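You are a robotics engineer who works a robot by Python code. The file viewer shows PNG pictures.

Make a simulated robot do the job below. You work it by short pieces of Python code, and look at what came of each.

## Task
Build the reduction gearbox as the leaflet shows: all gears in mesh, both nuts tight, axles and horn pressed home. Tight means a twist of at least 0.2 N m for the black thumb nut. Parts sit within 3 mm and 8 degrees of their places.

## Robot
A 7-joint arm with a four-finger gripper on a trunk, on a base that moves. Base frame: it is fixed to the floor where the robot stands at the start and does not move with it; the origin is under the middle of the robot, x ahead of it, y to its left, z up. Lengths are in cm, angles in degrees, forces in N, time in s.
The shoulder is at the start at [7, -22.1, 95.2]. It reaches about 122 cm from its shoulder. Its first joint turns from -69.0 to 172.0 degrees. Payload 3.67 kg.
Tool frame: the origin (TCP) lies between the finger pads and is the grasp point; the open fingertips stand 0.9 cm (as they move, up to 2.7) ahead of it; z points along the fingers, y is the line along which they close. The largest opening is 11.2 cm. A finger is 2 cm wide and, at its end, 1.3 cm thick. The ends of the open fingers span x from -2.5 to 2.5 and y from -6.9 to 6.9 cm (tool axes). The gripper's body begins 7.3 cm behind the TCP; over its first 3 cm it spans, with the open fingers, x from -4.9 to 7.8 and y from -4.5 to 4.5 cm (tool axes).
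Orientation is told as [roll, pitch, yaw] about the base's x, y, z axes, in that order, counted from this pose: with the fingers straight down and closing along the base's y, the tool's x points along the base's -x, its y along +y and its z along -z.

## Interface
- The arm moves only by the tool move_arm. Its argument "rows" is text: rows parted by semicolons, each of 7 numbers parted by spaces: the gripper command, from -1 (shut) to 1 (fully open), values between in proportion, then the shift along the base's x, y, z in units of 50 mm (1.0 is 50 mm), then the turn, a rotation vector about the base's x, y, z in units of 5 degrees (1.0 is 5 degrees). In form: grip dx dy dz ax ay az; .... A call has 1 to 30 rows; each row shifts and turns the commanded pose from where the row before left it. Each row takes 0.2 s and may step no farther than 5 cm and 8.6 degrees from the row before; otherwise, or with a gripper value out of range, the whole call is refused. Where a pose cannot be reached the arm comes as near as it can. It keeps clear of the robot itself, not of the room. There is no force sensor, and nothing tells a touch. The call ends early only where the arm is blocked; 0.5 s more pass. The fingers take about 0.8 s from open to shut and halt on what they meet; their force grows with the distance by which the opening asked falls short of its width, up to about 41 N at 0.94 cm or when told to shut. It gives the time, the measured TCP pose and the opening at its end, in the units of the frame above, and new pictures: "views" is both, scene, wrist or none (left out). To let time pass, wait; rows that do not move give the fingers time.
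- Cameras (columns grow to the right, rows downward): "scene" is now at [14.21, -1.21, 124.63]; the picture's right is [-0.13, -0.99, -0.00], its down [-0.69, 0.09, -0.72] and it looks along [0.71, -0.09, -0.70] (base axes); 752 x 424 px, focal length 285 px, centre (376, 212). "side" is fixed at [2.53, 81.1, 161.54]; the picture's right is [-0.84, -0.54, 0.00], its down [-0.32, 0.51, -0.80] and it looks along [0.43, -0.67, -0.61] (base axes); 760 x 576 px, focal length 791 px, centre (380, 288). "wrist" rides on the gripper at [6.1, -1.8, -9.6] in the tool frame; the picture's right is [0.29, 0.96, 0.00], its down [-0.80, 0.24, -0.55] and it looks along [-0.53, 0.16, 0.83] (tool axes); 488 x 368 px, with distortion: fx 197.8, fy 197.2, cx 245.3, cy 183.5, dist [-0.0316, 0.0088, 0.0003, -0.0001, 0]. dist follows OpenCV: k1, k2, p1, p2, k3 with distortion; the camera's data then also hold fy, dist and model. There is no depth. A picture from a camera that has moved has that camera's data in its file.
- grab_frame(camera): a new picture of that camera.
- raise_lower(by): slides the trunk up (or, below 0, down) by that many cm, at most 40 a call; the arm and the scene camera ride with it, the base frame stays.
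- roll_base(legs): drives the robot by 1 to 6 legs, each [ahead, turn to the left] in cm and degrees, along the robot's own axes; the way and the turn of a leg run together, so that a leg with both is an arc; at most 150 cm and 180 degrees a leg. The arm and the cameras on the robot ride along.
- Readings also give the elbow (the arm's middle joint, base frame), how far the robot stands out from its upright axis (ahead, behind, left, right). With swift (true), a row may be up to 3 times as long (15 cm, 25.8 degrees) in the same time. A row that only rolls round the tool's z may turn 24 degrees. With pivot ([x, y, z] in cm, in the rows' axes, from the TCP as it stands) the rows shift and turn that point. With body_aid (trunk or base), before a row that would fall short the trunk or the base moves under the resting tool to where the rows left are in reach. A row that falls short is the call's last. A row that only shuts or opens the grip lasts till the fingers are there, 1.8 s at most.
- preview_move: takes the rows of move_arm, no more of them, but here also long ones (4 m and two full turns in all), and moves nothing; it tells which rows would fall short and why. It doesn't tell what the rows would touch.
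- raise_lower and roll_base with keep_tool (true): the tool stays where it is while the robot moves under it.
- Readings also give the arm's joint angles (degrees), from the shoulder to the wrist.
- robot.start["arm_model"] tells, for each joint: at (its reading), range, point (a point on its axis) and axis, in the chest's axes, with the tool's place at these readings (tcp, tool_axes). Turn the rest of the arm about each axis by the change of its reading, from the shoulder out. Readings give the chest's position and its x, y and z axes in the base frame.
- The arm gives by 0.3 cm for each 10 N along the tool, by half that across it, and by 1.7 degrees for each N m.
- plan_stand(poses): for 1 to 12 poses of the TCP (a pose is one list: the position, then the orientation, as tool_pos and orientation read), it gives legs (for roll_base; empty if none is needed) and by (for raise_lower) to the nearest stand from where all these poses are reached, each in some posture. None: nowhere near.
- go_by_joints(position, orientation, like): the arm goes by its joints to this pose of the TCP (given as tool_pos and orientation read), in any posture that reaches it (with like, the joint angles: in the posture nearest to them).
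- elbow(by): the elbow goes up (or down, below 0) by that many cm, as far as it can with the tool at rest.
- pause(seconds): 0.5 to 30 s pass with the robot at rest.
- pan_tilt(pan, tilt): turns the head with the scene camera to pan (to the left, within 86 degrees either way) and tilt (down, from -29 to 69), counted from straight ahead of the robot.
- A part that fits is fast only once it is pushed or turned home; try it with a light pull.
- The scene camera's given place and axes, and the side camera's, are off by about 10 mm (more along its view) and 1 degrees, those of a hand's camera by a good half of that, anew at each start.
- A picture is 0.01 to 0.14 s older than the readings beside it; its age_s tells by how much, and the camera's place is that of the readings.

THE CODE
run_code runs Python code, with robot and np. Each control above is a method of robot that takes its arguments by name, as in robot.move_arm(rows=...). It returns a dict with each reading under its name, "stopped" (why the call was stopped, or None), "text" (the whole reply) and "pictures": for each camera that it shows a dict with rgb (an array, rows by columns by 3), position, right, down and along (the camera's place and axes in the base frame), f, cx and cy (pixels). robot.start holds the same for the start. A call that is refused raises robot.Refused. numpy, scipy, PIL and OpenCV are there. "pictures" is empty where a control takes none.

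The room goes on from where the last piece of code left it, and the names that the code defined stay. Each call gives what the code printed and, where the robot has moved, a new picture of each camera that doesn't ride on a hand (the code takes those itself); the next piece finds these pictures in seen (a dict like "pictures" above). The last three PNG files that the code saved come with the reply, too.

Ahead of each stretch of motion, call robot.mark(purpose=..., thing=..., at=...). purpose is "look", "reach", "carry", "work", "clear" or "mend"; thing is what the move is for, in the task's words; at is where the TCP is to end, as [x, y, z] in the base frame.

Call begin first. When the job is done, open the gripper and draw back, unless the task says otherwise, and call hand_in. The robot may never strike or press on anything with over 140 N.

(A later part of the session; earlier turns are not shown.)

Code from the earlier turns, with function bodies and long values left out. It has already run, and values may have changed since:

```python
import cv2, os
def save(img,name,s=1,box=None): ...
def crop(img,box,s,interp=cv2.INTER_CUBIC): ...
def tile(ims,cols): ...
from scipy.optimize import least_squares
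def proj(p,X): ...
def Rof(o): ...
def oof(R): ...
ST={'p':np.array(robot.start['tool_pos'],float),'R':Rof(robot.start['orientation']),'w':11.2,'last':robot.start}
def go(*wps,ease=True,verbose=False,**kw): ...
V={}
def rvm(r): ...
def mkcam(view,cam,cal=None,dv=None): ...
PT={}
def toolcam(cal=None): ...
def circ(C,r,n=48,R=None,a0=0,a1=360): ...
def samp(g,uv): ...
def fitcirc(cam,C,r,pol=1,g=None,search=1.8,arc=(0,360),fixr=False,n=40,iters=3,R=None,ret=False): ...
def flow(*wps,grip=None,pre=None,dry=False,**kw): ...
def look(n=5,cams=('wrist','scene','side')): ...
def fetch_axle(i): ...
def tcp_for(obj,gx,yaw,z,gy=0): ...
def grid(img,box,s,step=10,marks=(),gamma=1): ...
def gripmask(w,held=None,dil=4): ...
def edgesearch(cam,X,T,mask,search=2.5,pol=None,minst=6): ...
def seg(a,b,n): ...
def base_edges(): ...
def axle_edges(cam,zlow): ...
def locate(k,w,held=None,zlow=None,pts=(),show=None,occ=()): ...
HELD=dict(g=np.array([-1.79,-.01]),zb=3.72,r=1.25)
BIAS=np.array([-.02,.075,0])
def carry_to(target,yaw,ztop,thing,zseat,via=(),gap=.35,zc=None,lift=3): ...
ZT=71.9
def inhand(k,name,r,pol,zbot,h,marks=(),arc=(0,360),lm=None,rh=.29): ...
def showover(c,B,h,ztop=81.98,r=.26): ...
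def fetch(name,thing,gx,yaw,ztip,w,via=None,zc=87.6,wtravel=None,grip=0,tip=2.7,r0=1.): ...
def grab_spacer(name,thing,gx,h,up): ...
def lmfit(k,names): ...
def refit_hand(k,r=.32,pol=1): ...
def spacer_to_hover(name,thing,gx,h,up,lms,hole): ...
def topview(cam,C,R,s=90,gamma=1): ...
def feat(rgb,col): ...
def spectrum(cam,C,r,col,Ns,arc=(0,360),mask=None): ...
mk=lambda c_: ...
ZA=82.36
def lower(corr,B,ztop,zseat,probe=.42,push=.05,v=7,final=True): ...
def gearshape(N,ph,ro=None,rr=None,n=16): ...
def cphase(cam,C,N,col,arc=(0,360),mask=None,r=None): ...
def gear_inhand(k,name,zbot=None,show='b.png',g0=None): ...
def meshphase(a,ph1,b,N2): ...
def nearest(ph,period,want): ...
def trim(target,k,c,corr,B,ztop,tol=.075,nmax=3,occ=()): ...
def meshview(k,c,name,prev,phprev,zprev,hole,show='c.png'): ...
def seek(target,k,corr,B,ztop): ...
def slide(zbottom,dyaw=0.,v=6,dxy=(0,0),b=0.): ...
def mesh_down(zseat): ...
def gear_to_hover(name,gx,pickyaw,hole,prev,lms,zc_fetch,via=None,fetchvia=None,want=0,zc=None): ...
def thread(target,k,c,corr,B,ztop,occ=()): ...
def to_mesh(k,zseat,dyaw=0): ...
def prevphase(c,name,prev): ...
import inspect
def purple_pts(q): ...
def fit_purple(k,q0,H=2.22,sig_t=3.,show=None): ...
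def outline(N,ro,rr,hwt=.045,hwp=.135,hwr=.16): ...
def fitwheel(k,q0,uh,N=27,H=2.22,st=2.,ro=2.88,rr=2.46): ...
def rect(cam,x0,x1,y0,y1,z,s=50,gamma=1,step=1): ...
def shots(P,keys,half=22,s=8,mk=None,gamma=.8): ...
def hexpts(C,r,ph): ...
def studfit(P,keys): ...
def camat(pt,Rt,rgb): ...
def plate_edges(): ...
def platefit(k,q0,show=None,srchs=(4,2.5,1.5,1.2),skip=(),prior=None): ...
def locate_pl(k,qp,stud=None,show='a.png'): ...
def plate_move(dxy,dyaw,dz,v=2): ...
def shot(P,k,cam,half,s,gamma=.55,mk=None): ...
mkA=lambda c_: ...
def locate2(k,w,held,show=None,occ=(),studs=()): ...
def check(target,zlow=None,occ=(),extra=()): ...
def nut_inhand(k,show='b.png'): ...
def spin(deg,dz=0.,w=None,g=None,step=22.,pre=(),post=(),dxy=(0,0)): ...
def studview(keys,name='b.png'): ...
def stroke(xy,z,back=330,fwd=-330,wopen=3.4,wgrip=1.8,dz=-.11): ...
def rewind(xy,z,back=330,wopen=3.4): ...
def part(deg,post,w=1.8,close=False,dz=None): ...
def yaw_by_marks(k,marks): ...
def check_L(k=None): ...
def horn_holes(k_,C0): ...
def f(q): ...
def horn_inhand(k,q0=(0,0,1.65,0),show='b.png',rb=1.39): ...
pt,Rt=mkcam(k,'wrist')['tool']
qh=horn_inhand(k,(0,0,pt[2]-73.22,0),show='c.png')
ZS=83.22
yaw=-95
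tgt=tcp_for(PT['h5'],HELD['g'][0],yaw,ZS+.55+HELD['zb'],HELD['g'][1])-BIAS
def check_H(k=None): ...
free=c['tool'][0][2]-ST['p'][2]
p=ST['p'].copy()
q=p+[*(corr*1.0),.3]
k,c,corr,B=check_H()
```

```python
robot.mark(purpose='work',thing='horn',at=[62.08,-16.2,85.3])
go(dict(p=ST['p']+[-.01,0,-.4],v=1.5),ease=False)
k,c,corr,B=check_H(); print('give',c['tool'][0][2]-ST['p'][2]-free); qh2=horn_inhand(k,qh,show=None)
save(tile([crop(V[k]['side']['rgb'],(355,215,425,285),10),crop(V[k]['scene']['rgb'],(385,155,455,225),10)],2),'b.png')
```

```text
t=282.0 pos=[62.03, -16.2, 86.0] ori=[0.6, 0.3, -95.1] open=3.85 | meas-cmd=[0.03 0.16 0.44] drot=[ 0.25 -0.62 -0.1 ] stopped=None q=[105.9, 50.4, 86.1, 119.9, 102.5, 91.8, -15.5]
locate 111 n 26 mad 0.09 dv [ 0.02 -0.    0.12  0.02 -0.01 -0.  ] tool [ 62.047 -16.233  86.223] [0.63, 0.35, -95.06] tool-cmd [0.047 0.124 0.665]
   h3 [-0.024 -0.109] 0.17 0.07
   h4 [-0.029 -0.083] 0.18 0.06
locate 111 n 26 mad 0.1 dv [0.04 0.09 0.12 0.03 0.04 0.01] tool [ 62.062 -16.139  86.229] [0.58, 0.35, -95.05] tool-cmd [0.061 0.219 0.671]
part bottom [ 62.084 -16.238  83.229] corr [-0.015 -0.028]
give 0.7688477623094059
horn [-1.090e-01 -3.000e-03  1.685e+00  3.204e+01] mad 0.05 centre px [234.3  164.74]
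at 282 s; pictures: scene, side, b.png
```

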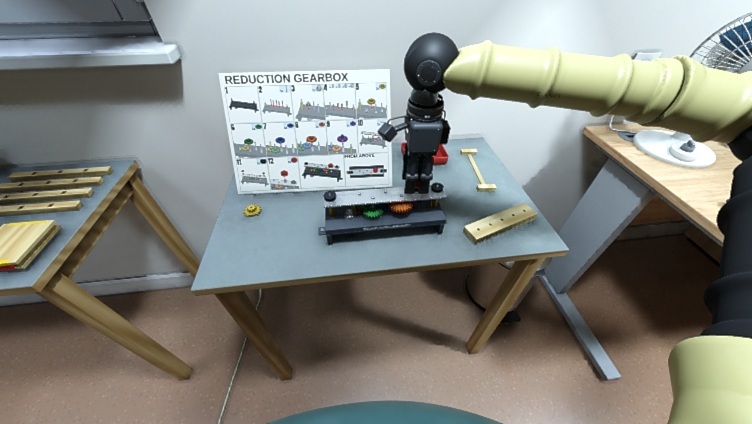

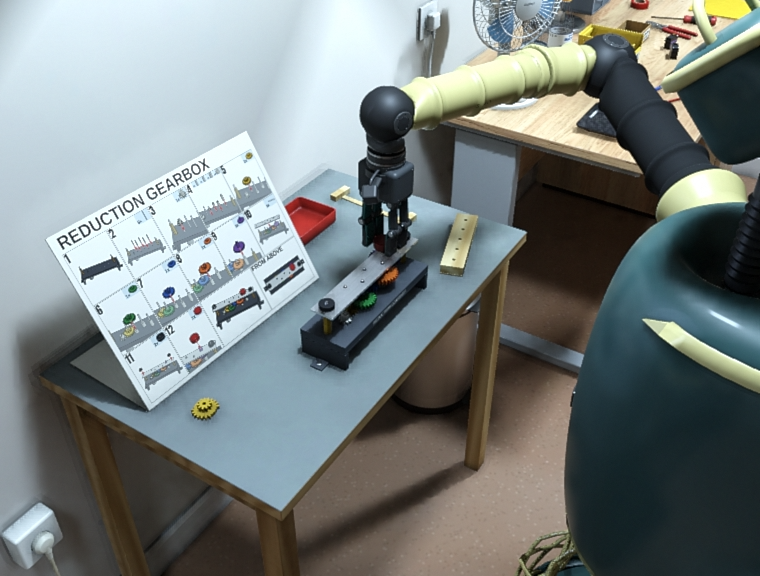

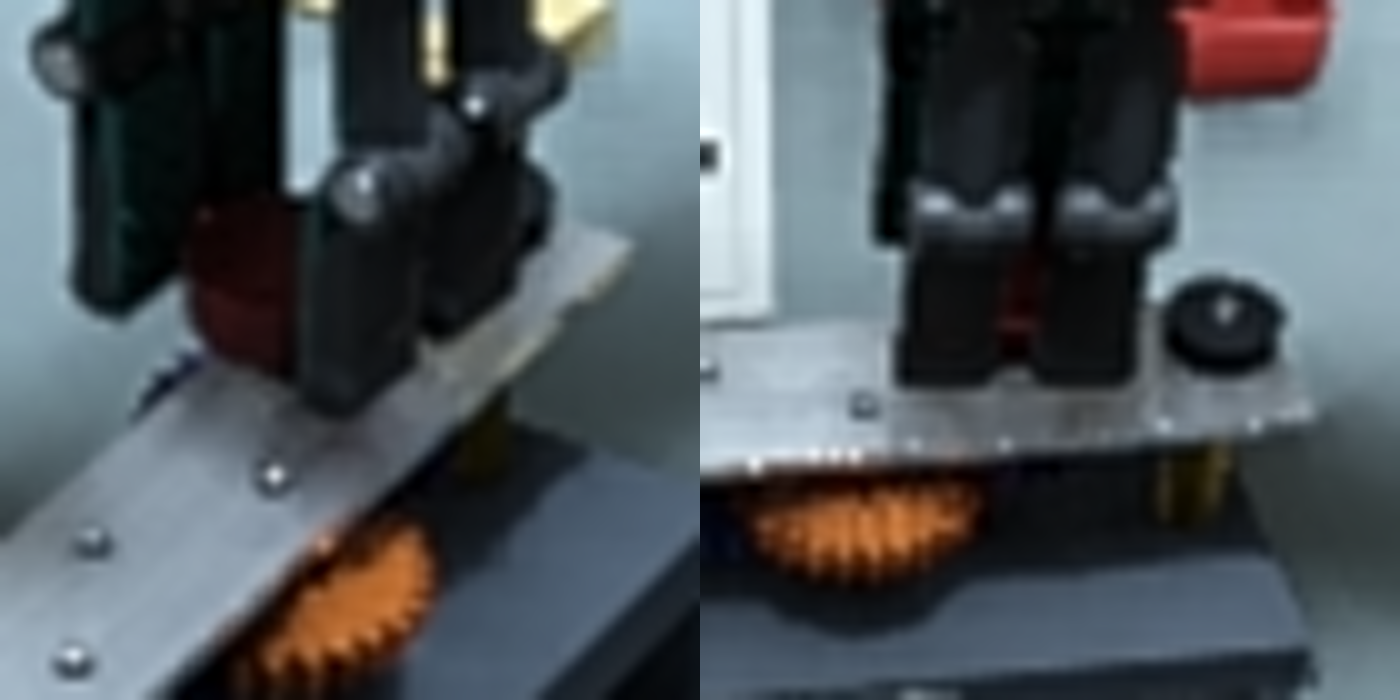

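```python
for k_ in('5','6','7','8','9','10','12','13','25','26','27'):
    print(k_,V[k_]['r']['tool_pos'],np.round(V[k_]['cmd'][0],2),V[k_]['r']['orientation'],'give',round(V[k_]['r']['tool_pos'][2]-V[k_]['cmd'][0][2],2))
# shaft top in located views
for k_ in('82','92','85','88','83','87','90','91'):
    c_=mkcam(k_,'wrist'); S=np.array([*PT['h5'][:2],ZS]); u=proj(c_,S)[0]
    if not(20<u[0]<470 and 20<u[1]<250): continue
    a=fitcirc(c_,S,.31,pol=1,ret=True); b=fitcirc(c_,S,.68,pol=0,ret=True)
    print(k_,np.round((a[0]-S)[:2],3),round(a[1],2),round(a[2],2),'outer',np.round((b[0]-S)[:2],3),round(b[1],2),round(b[2],2))
# rectify the leaflet
Pa=np.array([75.17,-13.88,72.46]); Pb=np.array([90.,-14.8,98.3]); ev=(Pb-Pa)/np.linalg.norm(Pb-Pa); eu=np.array([.03,1,0]); eu-=ev*(eu@ev); eu/=np.linalg.norm(eu)
def leaf(k_,u0,u1,v0,v1,s=70):
    c_=mkcam(k_,'wrist'); us=np.arange(u1,u0,-1/s); vs=np.arange(v1,v0,-1/s)
    X=Pa+us[None,:,None]*eu+vs[:,None,None]*ev
    uv=proj(c_,X.reshape(-1,3)).reshape(len(vs),len(us),2).astype(np.float32)
    return np.clip(cv2.remap(c_['rgb'].astype(np.float32),uv[...,0],uv[...,1],cv2.INTER_CUBIC),0,255).astype(np.uint8)
save(tile([leaf(k_,8,34,0,10,60) for k_ in('98','72','28')],1),'a.png')
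save(grid(V['82']['wrist']['rgb'],(215,55,260,100),16,gamma=1.3),'b.png')
```

```text
5 [63.81, -3.83, 86.11] [63.87 -3.93 86.  ] [0.0, 0.1, -0.2] give 0.11
6 [63.86, -4.07, 84.15] [63.82 -4.09 84.1 ] [0.0, 0.1, -0.1] give 0.05
7 [63.91, -3.9, 83.0] [63.78 -4.03 83.  ] [0.0, 0.1, -0.1] give 0.0
8 [63.82, -3.95, 82.73] [63.8  -4.03 82.1 ] [0.0, 0.2, -0.1] give 0.63
9 [63.84, -3.97, 82.57] [63.8  -4.03 81.55] [0.0, 0.4, -0.1] give 1.02
10 [63.83, -3.96, 82.58] [63.8  -4.03 82.9 ] [-0.1, 0.2, -0.2] give -0.32
12 [62.22, -6.7, 83.83] [62.25 -6.78 84.07] [0.2, 0.0, 0.0] give -0.24
13 [62.18, -6.77, 82.51] [62.26 -6.78 82.73] [0.2, 0.2, -0.1] give -0.22
25 [58.83, -1.72, 82.8] [58.72 -1.73 82.69] [0.1, -0.1, 7.9] give 0.11
26 [58.7, -1.62, 80.65] [58.63 -1.7  80.45] [0.2, -0.2, 7.9] give 0.2
27 [58.7, -1.6, 80.63] [58.63 -1.7  79.9 ] [0.1, -0.7, 7.6] give 0.73
82 [ 0.031 -0.153] 0.33 0.17 outer [ 0.058 -0.131] 0.71 0.18
92 [-0.006 -0.223] 0.33 0.12 outer [ 0.002 -0.2  ] 0.71 0.15
85 [-0.063 -0.08 ] 0.31 0.13 outer [-0.071 -0.081] 0.69 0.19
88 [-0.029 -0.102] 0.31 0.16 outer [-0.035 -0.103] 0.69 0.2
83 [-0.034 -0.096] 0.27 0.07 outer [-0.037 -0.122] 0.7 0.33
87 [-0.026 -0.104] 0.26 0.09 outer [-0.027 -0.119] 0.7 0.34
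90 [-0.021 -0.073] 0.26 0.1 outer [-0.021 -0.103] 0.7 0.35
91 [ 0.037 -0.058] 0.3 0.15 outer [ 0.056 -0.078] 0.73 0.43
at 282 s; pictures: a.png, b.png
```

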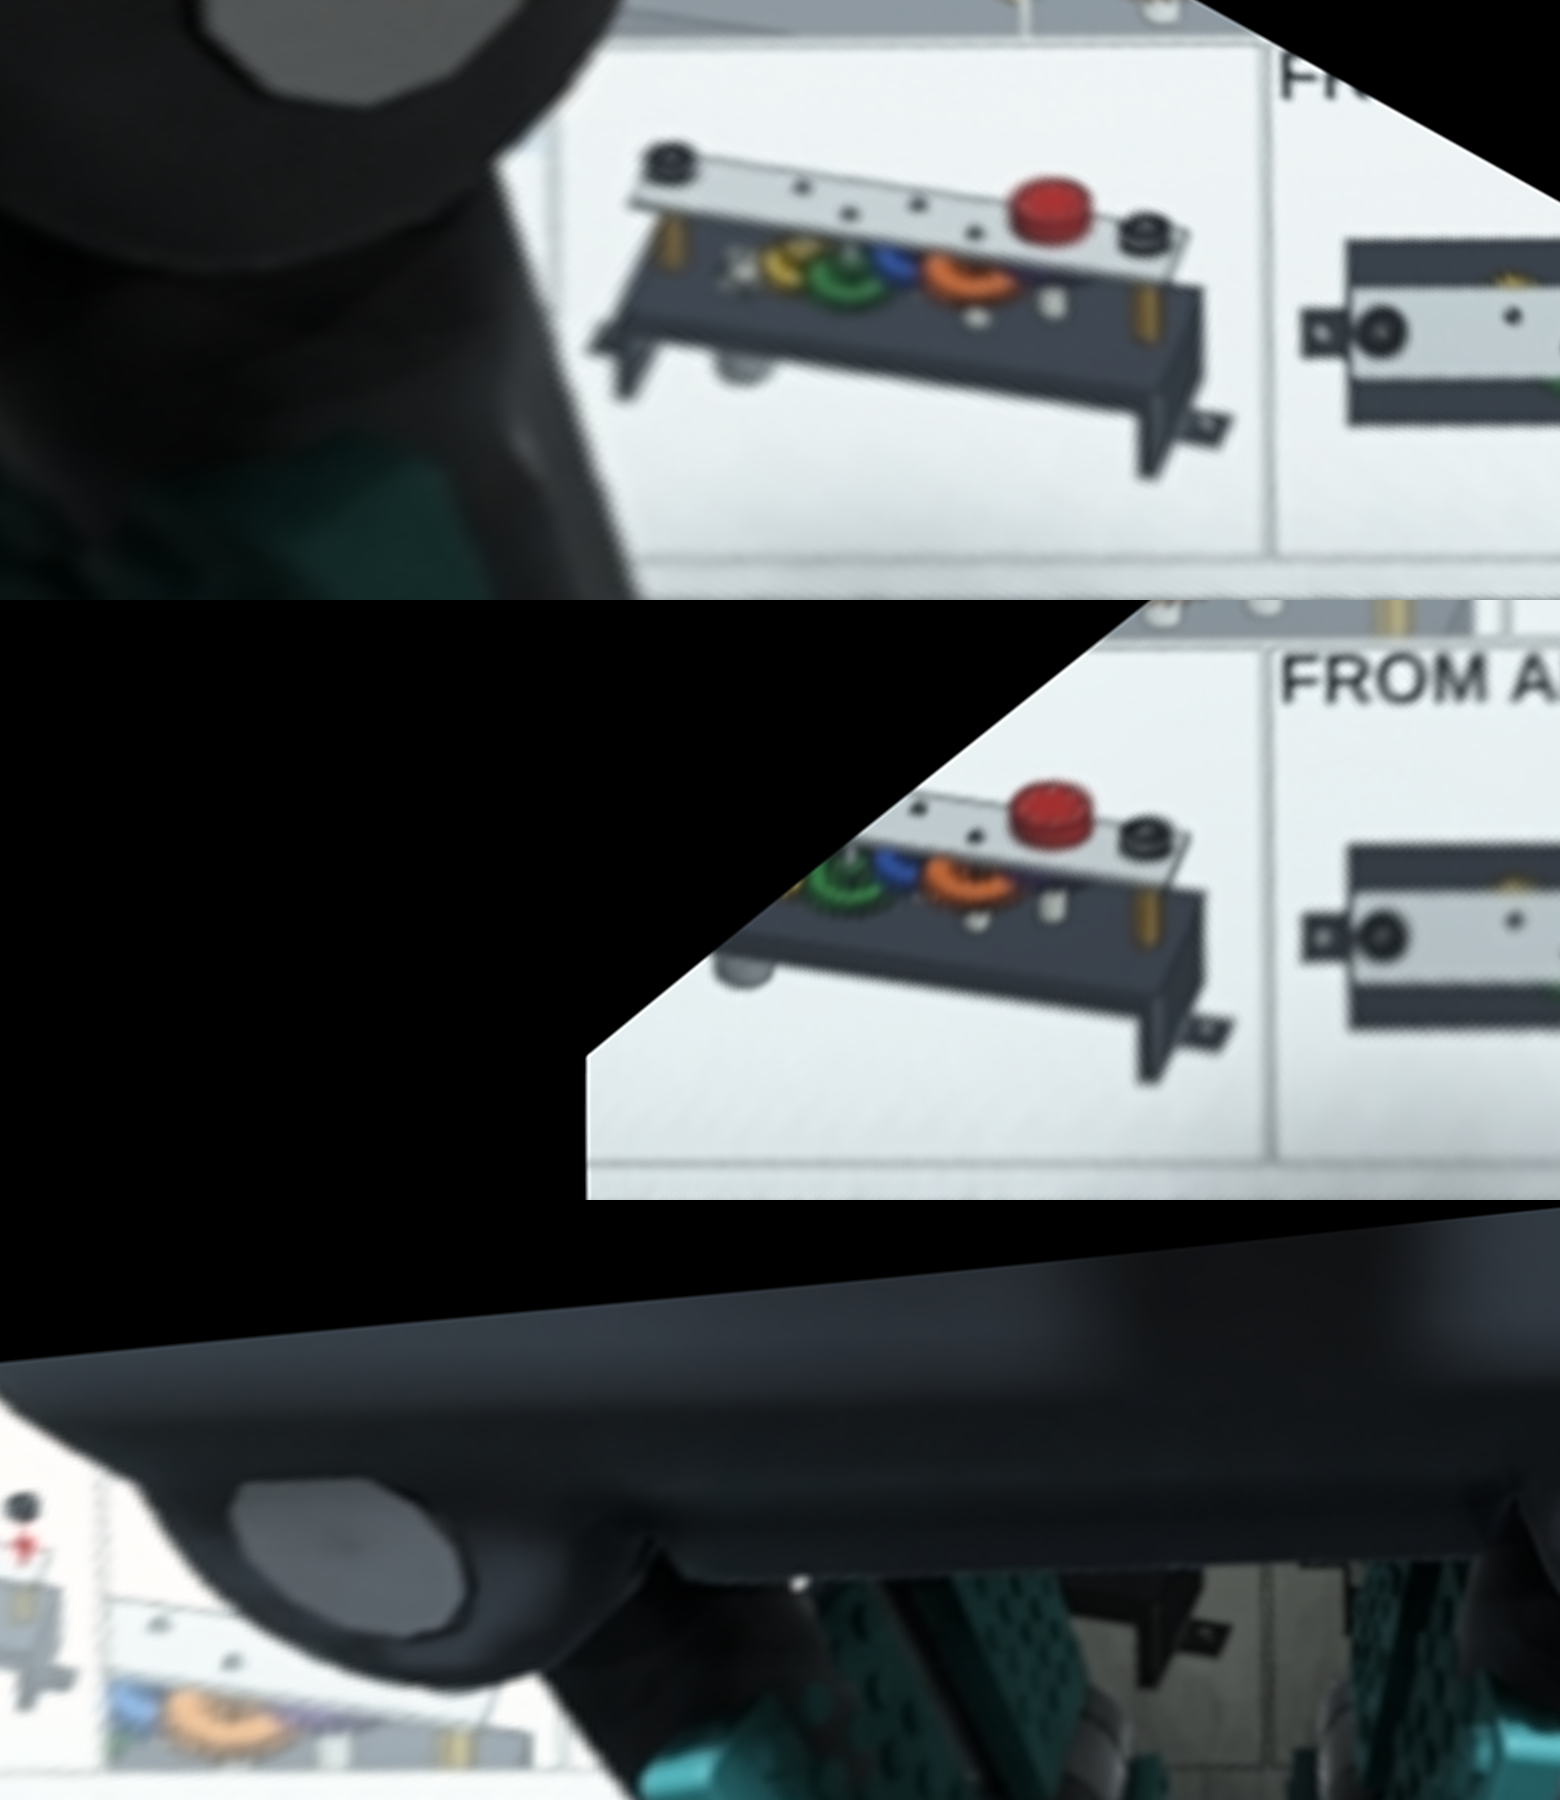

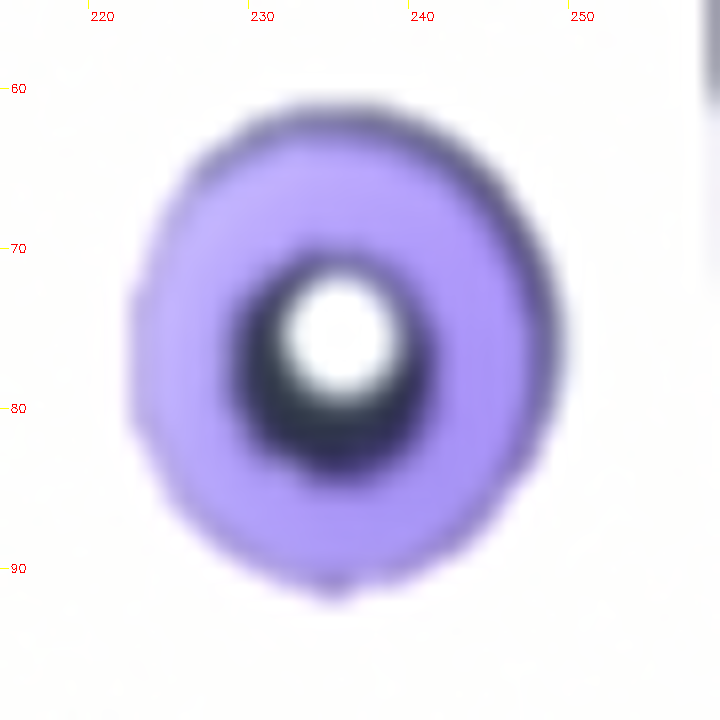

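```python
p=ST['p'].copy()
q=p+[-.03,-.19,.55]
go(dict(p=p+[0,0,.55],v=3),dict(p=q,v=.25),dict(p=q+[0,.04,-.2],v=1),ease=False)
k,c,corr,B=check_H(); print('give',c['tool'][0][2]-ST['p'][2]-free); qh2=horn_inhand(k,qh,show=None)
```

```text
t=283.6 pos=[61.91, -16.27, 86.08] ori=[0.4, 0.2, -95.2] open=3.85 | meas-cmd=[-0.06  0.24  0.17] drot=[ 0.16 -0.42 -0.2 ] stopped=None q=[106.1, 50.5, 86.0, 119.9, 102.8, 91.9, -15.6]
locate 112 n 27 mad 0.1 dv [-0.03  0.    0.14  0.01  0.02  0.01] tool [ 61.998 -16.317  86.259] [0.34, 0.25, -95.07] tool-cmd [0.027 0.191 0.352]
   h3 [-0.015 -0.065] 0.18 0.15
   h4 [-0.016 -0.049] 0.19 0.06
locate 112 n 28 mad 0.1 dv [-0.02  0.06  0.14  0.02  0.05  0.01] tool [ 62.007 -16.262  86.26 ] [0.31, 0.26, -95.06] tool-cmd [0.036 0.246 0.352]
part bottom [ 62.014 -16.364  83.26 ] corr [0.054 0.099]
give 0.44969301260552186
horn [-1.1900e-01 -2.0000e-03  1.7040e+00  3.1956e+01] mad 0.04 centre px [234.28 164.73]
at 284 s; pictures: scene, side
```

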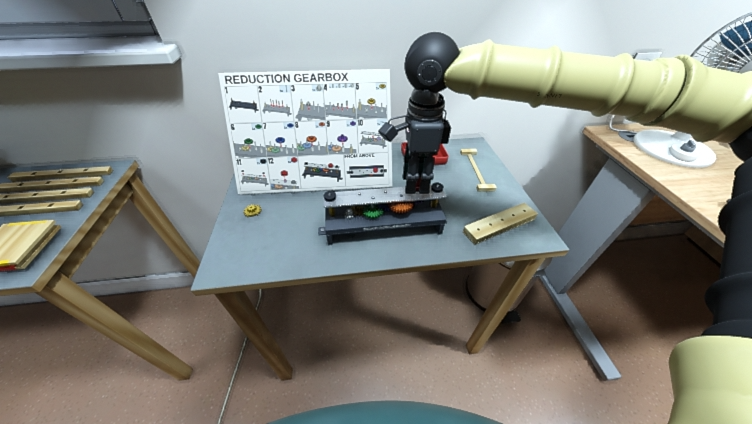

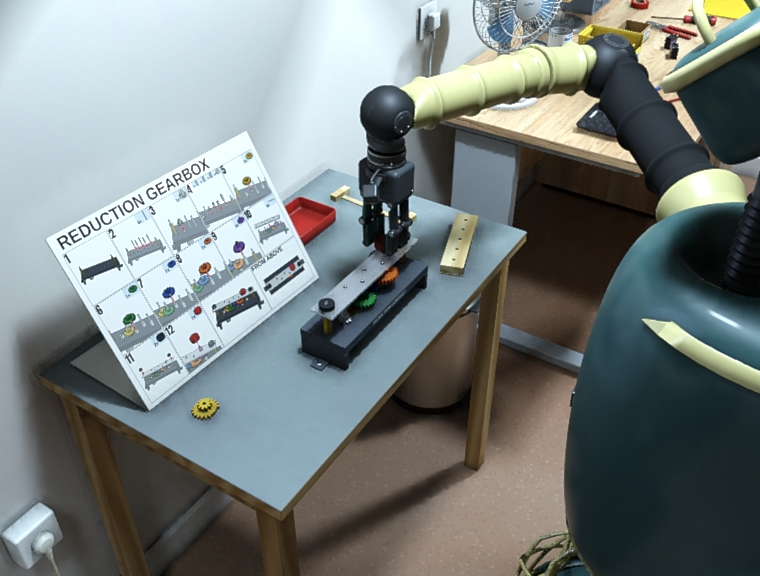

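```python
G=np.r_[HELD['g'],HELD['zb']]; R0=ST['R'].copy(); R5=rvm([-5,0,0])@R0
def hp(Bc,R): return np.array(Bc)-R@G
print('B cmd now',ST['p']+R0@G)
robot.mark(purpose='mend',thing='horn',at=[62.08,-16.2,86.0])
go(dict(p=hp([61.96,-16.6,83.5],R0),v=3),dict(p=hp([61.94,-16.3,83.5],R5),R=R5,v=2,wv=9),dict(p=hp([61.94,-16.32,83.15],R5),v=1.5),dict(p=hp([61.94,-16.68,83.12],R5),v=.35),ease=False)
k,c,corr,B=check_H(); print('B-Bcmd',B-(ST['p']+ST['R']@G)); qh2=horn_inhand(k,qh)
```

```text
B cmd now [ 61.9607963  -16.62189856  82.90772079]
t=286.2 pos=[61.88, -16.09, 86.17] ori=[0.5, -4.8, -95.1] open=3.85 | meas-cmd=[-0.07  0.21  0.07] drot=[  0.19  -8.2  -94.73] stopped=None q=[107.9, 48.0, 84.5, 119.3, 102.5, 95.5, -14.1]
locate 113 n 2 mad 0.46 dv [ 0.08 -0.   -0.    0.   -0.02  0.01] tool [ 62.007 -16.092  86.257] [-3.09, -3.68, -47.4] tool-cmd [0.057 0.212 0.158]
   h3 [-0.209 -0.014] 0.21 0.59
   h4 [0.072 0.488] 0.74 1.15
locate 113 n 2 mad 0.46 dv [ 0.08 -0.   -0.    0.   -0.02  0.01] tool [ 62.007 -16.092  86.257] [-3.09, -3.68, -47.4] tool-cmd [0.057 0.212 0.158]
part bottom [ 61.928 -16.413  83.273] corr [0.141 0.148]
B-Bcmd [-0.0124609   0.26681404  0.15312586]
horn [-1.0800e-01 -4.0000e-03  1.6870e+00  3.2072e+01] mad 0.06 centre px [234.29 164.71]
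at 286 s; pictures: scene, side, b.png
```

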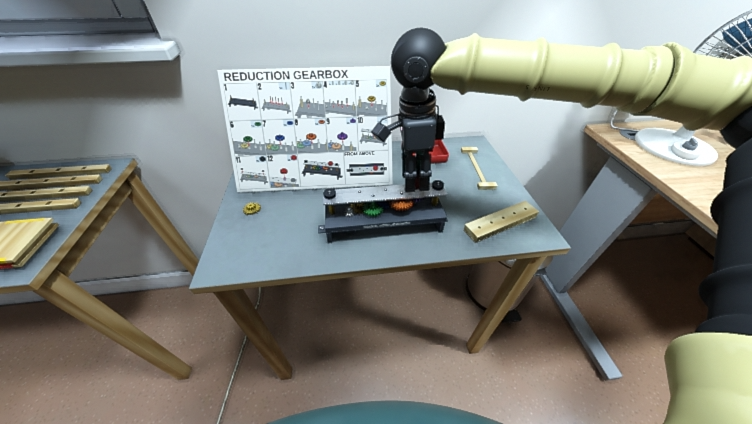

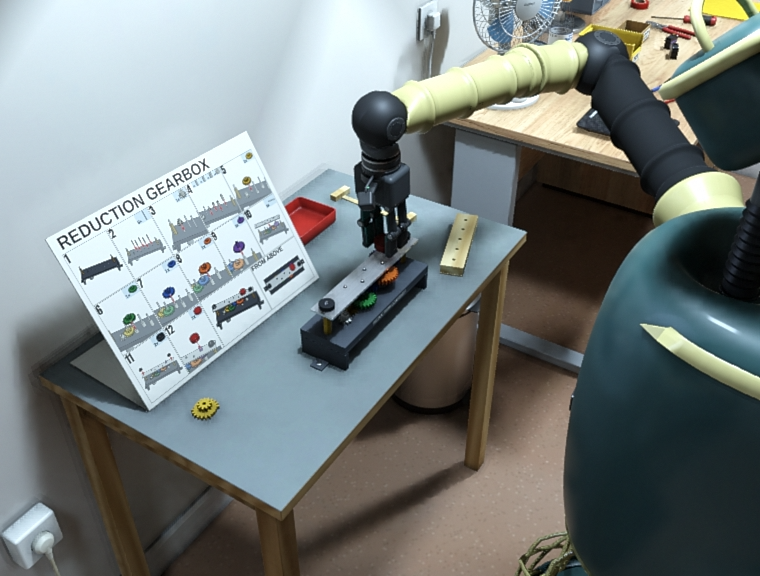

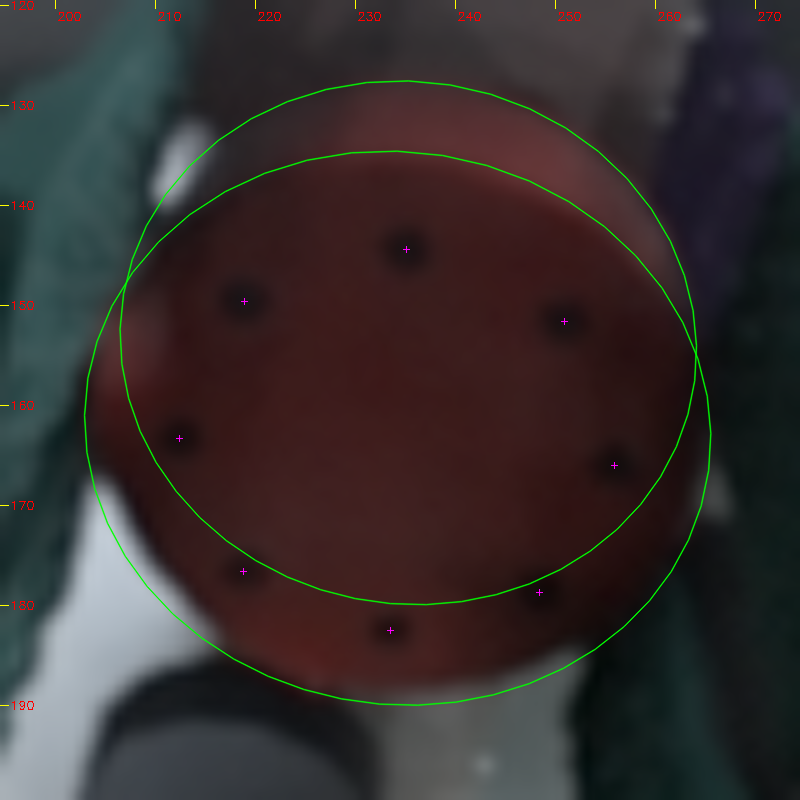

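```python
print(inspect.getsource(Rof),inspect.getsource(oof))
RUP=R0.copy(); R0=np.diag([-1.,1,-1]); V['113'].pop('tp',None)
print(np.round(Rof([0,0,-95])-RUP,3))
k,c,corr,B=check_H('113'); print('B-Bcmd',B-(ST['p']+ST['R']@G))
save(crop(V[k]['wrist']['rgb'],(130,0,360,280),4),'a.png')
```

```text
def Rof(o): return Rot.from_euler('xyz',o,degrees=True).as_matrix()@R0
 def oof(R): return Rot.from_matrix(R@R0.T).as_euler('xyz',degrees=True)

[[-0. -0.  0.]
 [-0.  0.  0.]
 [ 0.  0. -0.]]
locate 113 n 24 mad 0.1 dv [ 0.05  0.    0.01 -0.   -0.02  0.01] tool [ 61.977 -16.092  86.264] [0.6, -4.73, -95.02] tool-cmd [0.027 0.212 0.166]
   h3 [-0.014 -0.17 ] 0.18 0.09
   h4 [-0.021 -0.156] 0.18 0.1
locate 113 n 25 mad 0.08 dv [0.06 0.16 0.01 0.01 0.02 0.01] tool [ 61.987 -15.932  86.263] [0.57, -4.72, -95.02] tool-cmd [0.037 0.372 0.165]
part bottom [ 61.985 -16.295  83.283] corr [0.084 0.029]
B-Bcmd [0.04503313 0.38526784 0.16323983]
at 286 s; pictures: a.png
```

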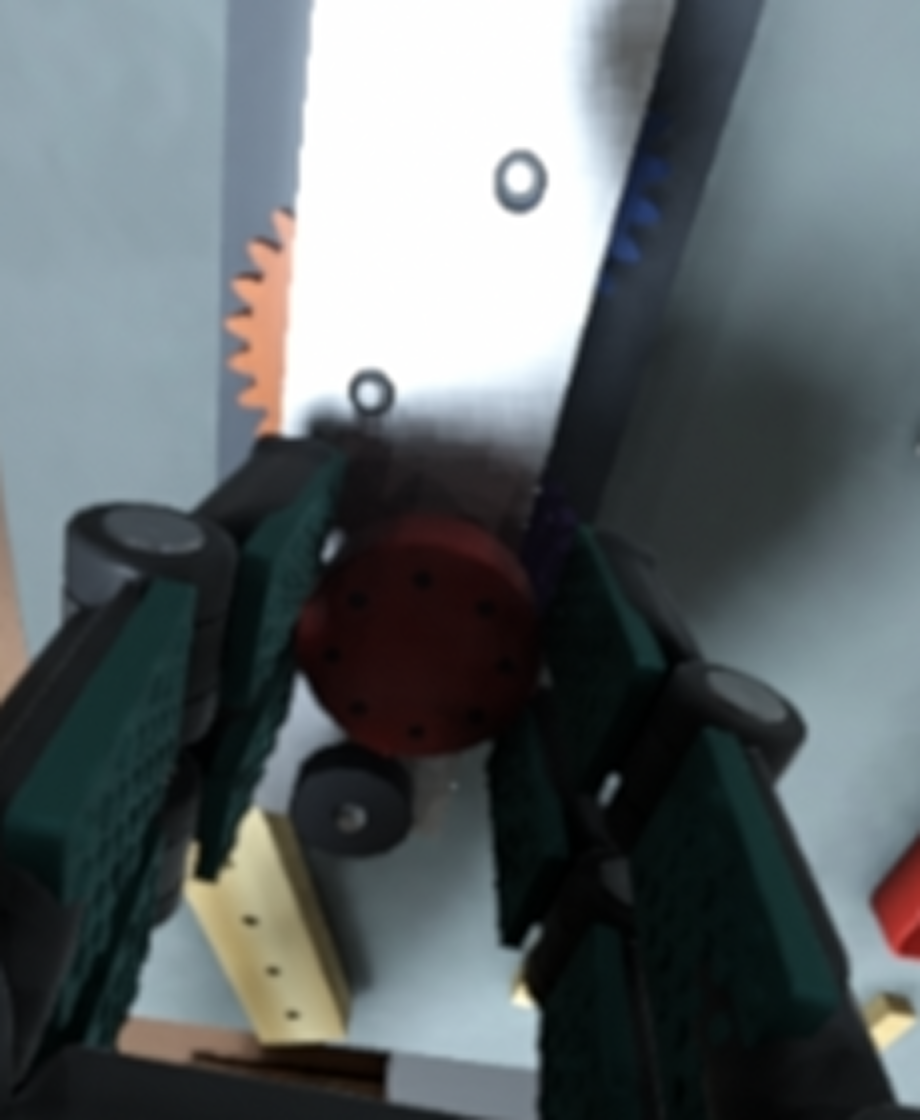

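```python
go(dict(p=hp([62.11,-16.67,83.08],R5),v=.2),ease=False)
k,c,corr,B=check_H(); print('B-Bcmd',B-(ST['p']+ST['R']@G)); qh2=horn_inhand(k,qh,show=None)
```

```text
t=287.3 pos=[61.93, -16.09, 86.17] ori=[0.4, -4.8, -95.1] open=3.85 | meas-cmd=[-0.19  0.2   0.11] drot=[ 0.18  0.02 -0.08] stopped=None q=[107.9, 47.9, 84.5, 119.2, 102.6, 95.6, -14.2]
locate 114 n 25 mad 0.11 dv [ 0.02  0.    0.08  0.01 -0.01 -0.  ] tool [ 62.02  -16.08   86.253] [0.47, -4.73, -95.05] tool-cmd [-0.1    0.215  0.195]
   h3 [-0.019 -0.127] 0.18 0.15
   h4 [-0.015 -0.11 ] 0.18 0.13
locate 114 n 26 mad 0.09 dv [ 0.03  0.12  0.07  0.02  0.03 -0.01] tool [ 62.029 -15.964  86.25 ] [0.42, -4.73, -95.05] tool-cmd [-0.091  0.33   0.192]
part bottom [ 62.019 -16.326  83.27 ] corr [0.05  0.061]
B-Bcmd [-0.09112088  0.34361036  0.18997993]
horn [-1.0800e-01 -5.0000e-03  1.6860e+00  3.2048e+01] mad 0.06 centre px [234.27 164.71]
at 287 s; pictures: scene, side
```

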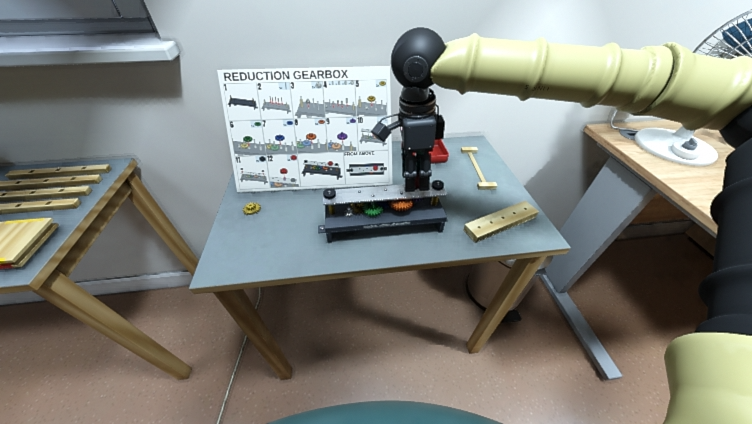

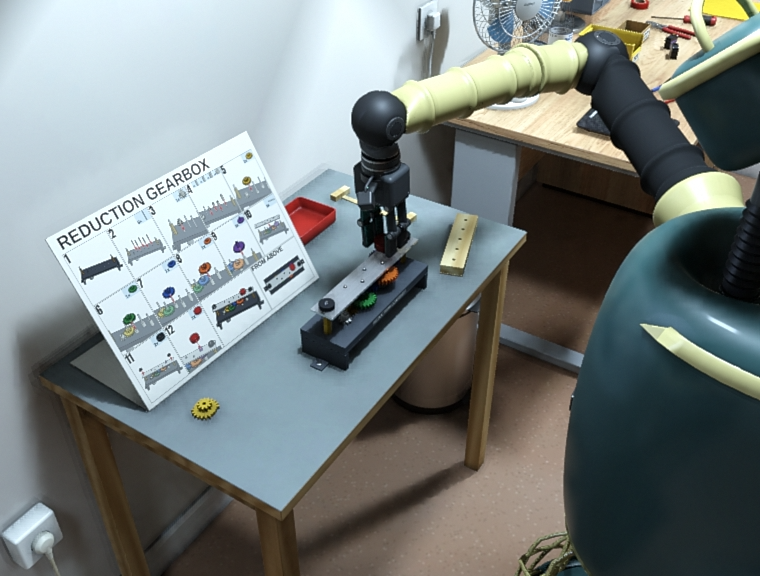

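```python
R25=rvm([-2.5,0,0])@RUP
go(dict(p=hp([62.05,-16.63,82.9],R25),R=R25,v=2,wv=4),dict(p=hp([62.0,-16.58,82.65],RUP),R=RUP,v=2,wv=4),ease=False)
k,c,corr,B=check_H(); print('B-Bcmd',B-(ST['p']+ST['R']@G)); qh2=horn_inhand(k,qh,show=None)
```

```text
t=289.1 pos=[62.04, -16.3, 86.16] ori=[0.4, -0.2, -94.8] open=3.85 | meas-cmd=[0.03 0.17 0.51] drot=[-0.23 -0.38  0.2 ] stopped=None q=[107.0, 50.2, 85.6, 119.6, 103.4, 92.3, -15.9]
locate 115 n 26 mad 0.1 dv [-0.03 -0.    0.04  0.01  0.02  0.01] tool [ 61.983 -16.288  86.228] [0.36, -0.16, -94.77] tool-cmd [-0.027  0.177  0.578]
   h3 [-0.019 -0.092] 0.18 0.11
   h4 [-0.019 -0.076] 0.19 0.08
locate 115 n 25 mad 0.09 dv [-0.02  0.08  0.03  0.02  0.06  0.03] tool [ 61.995 -16.206  86.227] [0.31, -0.15, -94.76] tool-cmd [-0.015  0.259  0.577]
part bottom [ 62.001 -16.33   83.228] corr [0.068 0.064]
B-Bcmd [0.00141053 0.25015037 0.57761221]
horn [-1.0900e-01 -3.0000e-03  1.6850e+00  3.2025e+01] mad 0.06 centre px [234.3  164.73]
at 289 s; pictures: scene, side
```

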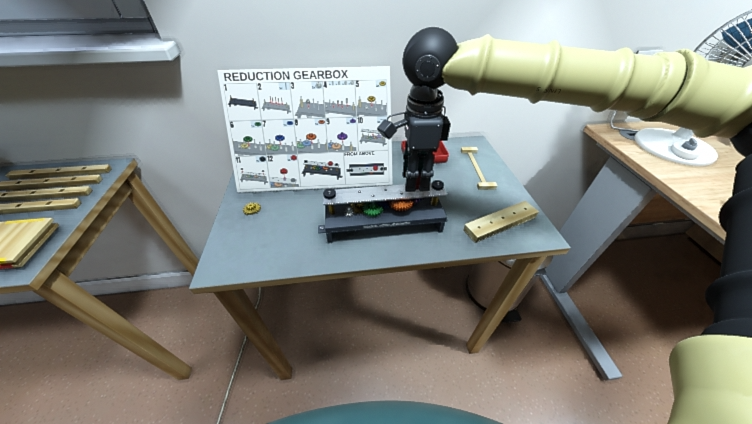

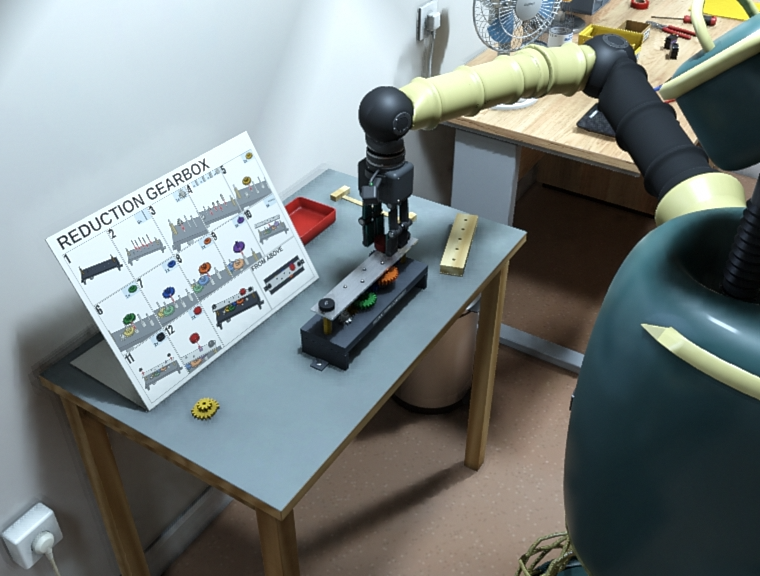

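```python
cands=[]
for k_ in V:
    if 'wrist' not in V[k_] or k_=='95': continue
    c_=mkcam(k_,'wrist'); P_=np.array([Pa+u_*eu+v_*ev for u_,v_ in((30,7),(36,7),(30,2),(36,2),(33,5),(29,8.5))])
    if (((P_-c_['position'])@c_['along'])<3).any(): continue
    uv=proj(c_,P_)
    if (uv<2).any() or (uv[:,0]>485).any() or (uv[:,1]>365).any(): continue
    m=gripmask(V[k_]['r']['opening'],dil=0); occ=m[uv[:,1].astype(int),uv[:,0].astype(int)].sum()
    area=cv2.contourArea(uv[[0,1,3,2]].astype(np.float32)); cands.append((occ,-area,k_))
cands.sort(); print(cands[:12])
ims=[]
for _,_,k_ in cands[:6]:
    im=np.ascontiguousarray(leaf(k_,26,37,0,10,55)); cv2.putText(im,k_,(5,25),0,.8,(255,0,0),2); ims.append(im)
save(tile(ims,3),'a.png')
save(tile([grid(V[k_]['wrist']['rgb'],tuple((proj(mkcam(k_,'wrist'),[*PT['h5'][:2],82.9])[0].astype(int)[[0,1,0,1]]+[-20,-20,20,20]).tolist()),11,gamma=.8) for k_ in('83','93','85','92','104','91','86','88')],4),'b.png')
```

```text
[(np.uint64(0), -1067.1166472439654, '70'), (np.uint64(0), -1051.1436012885533, '22'), (np.uint64(0), -960.0065927077085, '21'), (np.uint64(0), -846.7003532585222, '69'), (np.uint64(0), -830.2921277843416, '67'), (np.uint64(0), -826.6284907585941, '66'), (np.uint64(0), -819.5573112815619, '68'), (np.uint64(0), -804.6608917347621, '40'), (np.uint64(0), -800.8866150970571, '41'), (np.uint64(0), -799.3118141153827, '42'), (np.uint64(0), -796.4396137944423, '44'), (np.uint64(0), -793.4162144318689, '43')]
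at 289 s; pictures: a.png, b.png
```

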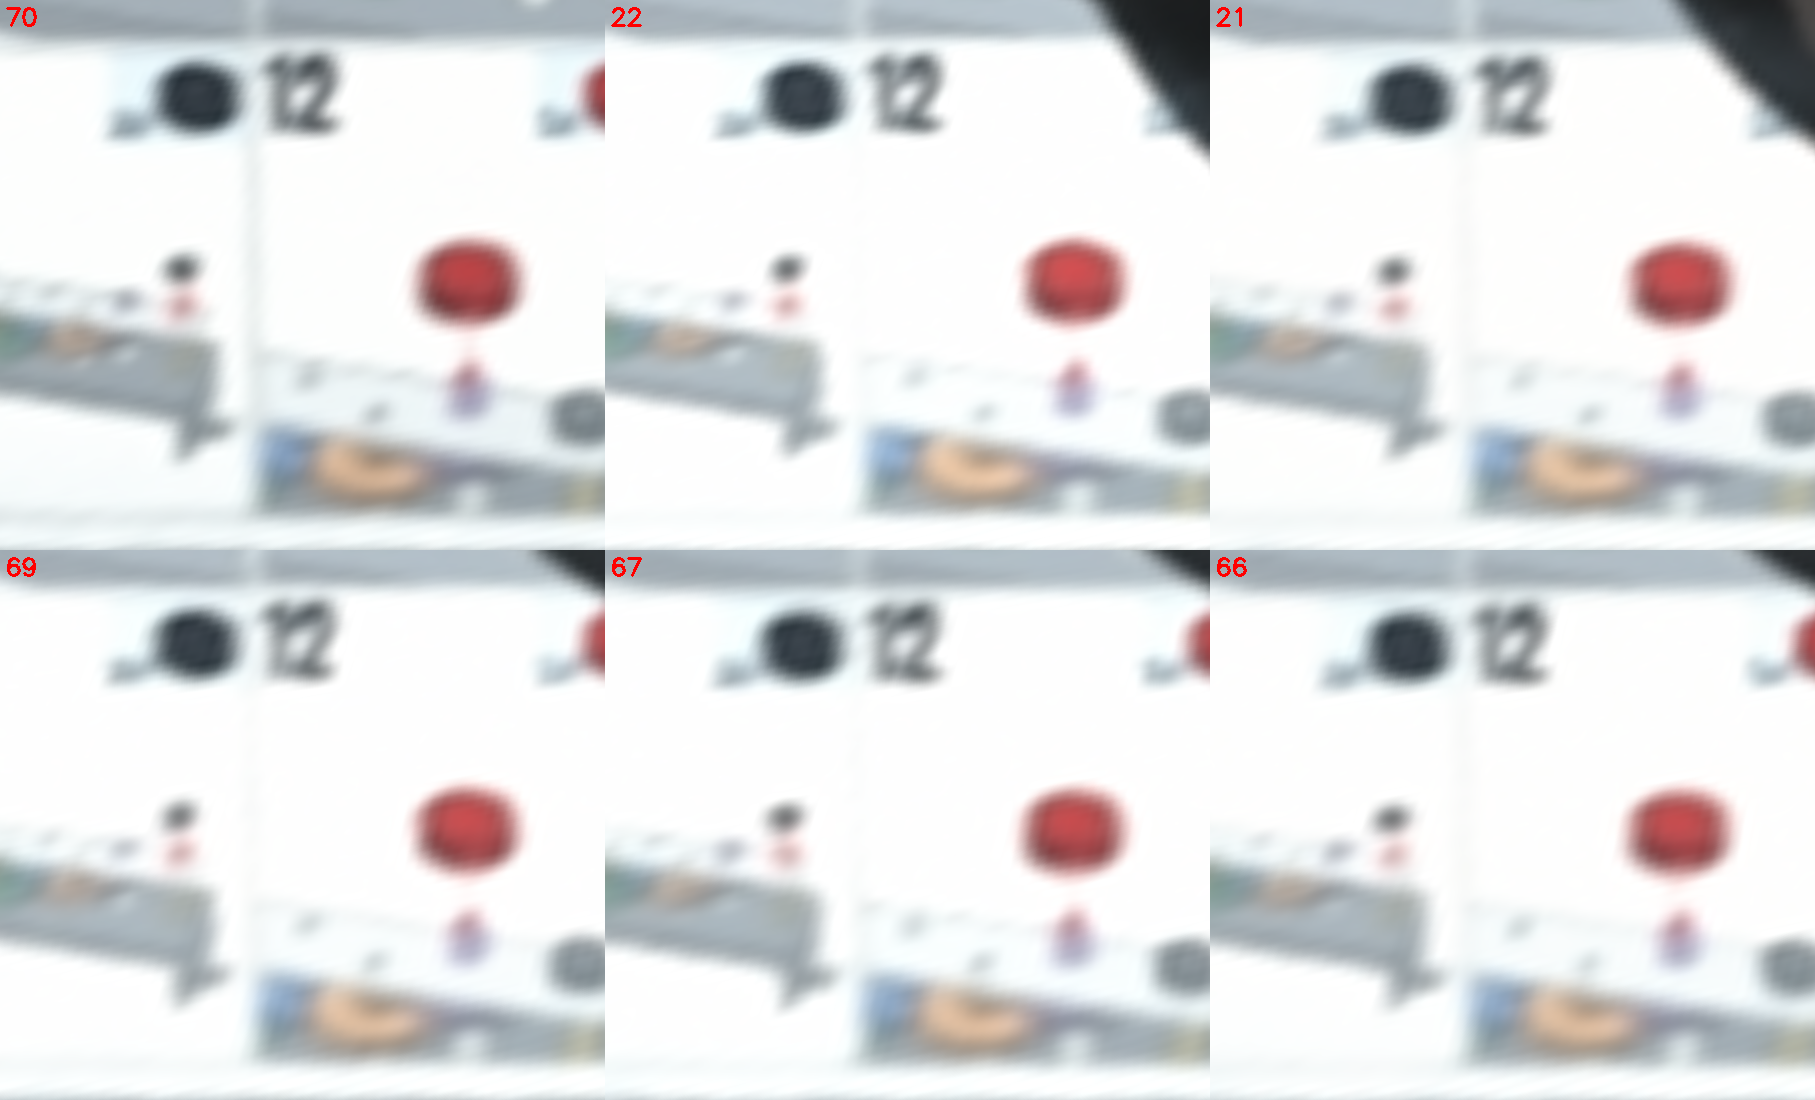

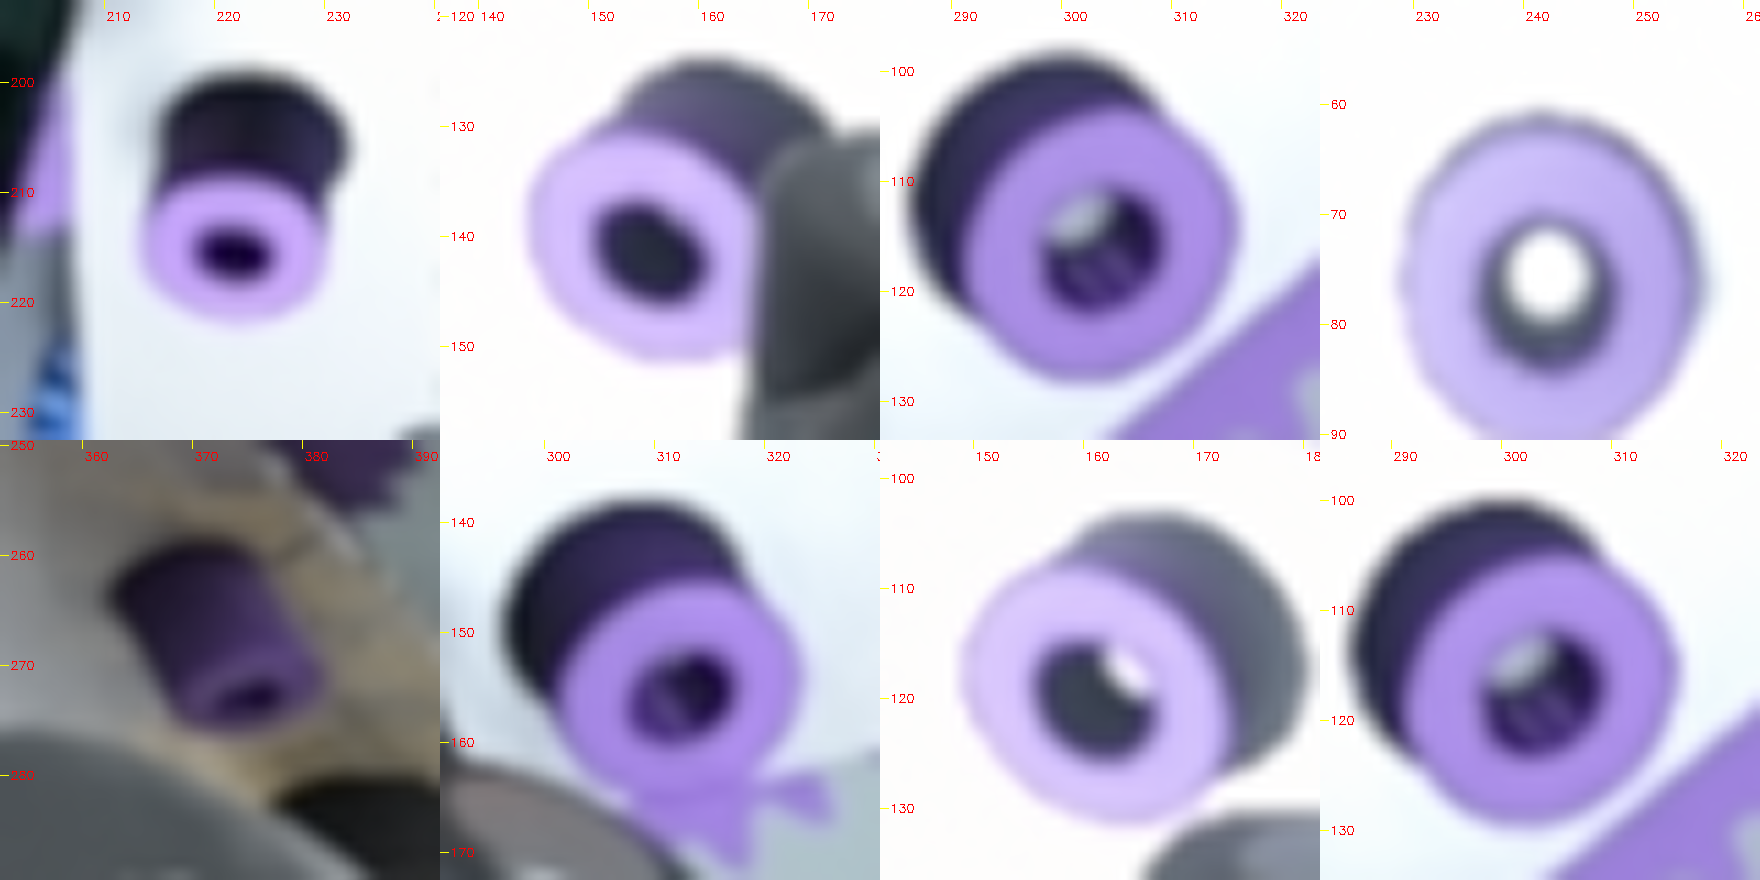

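```python
R9=rvm([-9,0,0])@RUP
go(dict(p=hp([62.02,-16.56,83.5],RUP),v=3),dict(p=hp([62.03,-16.38,83.55],R9),R=R9,v=2,wv=14),dict(p=hp([62.03,-16.40,83.05],R9),v=1.5),ease=False)
k,c,corr,B=check_H(); print('B-Bcmd',B-(ST['p']+ST['R']@G)); qh2=horn_inhand(k,qh,show=None)
```

```text
t=291.0 pos=[62.06, -15.7, 85.76] ori=[0.6, -9.0, -94.8] open=3.85 | meas-cmd=[ 0.02  0.12 -0.24] drot=[-0.02  0.19  0.23] stopped=None q=[108.3, 45.7, 83.3, 118.7, 101.7, 98.3, -13.1]
locate 116 n 23 mad 0.1 dv [ 0.02 -0.    0.14  0.01 -0.01 -0.  ] tool [ 62.086 -15.67   85.906] [0.59, -8.95, -94.84] tool-cmd [ 0.046  0.147 -0.089]
   h3 [-0.029 -0.073] 0.19 0.09
   h4 [ 0.003 -0.075] 0.29 0.23
locate 116 n 24 mad 0.1 dv [0.03 0.07 0.13 0.02 0.03 0.  ] tool [ 62.096 -15.604  85.893] [0.56, -8.95, -94.83] tool-cmd [ 0.056  0.213 -0.103]
part bottom [ 62.076 -16.185  82.947] corr [-0.007 -0.081]
B-Bcmd [ 0.04616808  0.21512356 -0.10285048]
horn [-1.1300e-01 -3.0000e-03  1.7000e+00  3.1901e+01] mad 0.07 centre px [234.29 164.68]
at 291 s; pictures: scene, side
```

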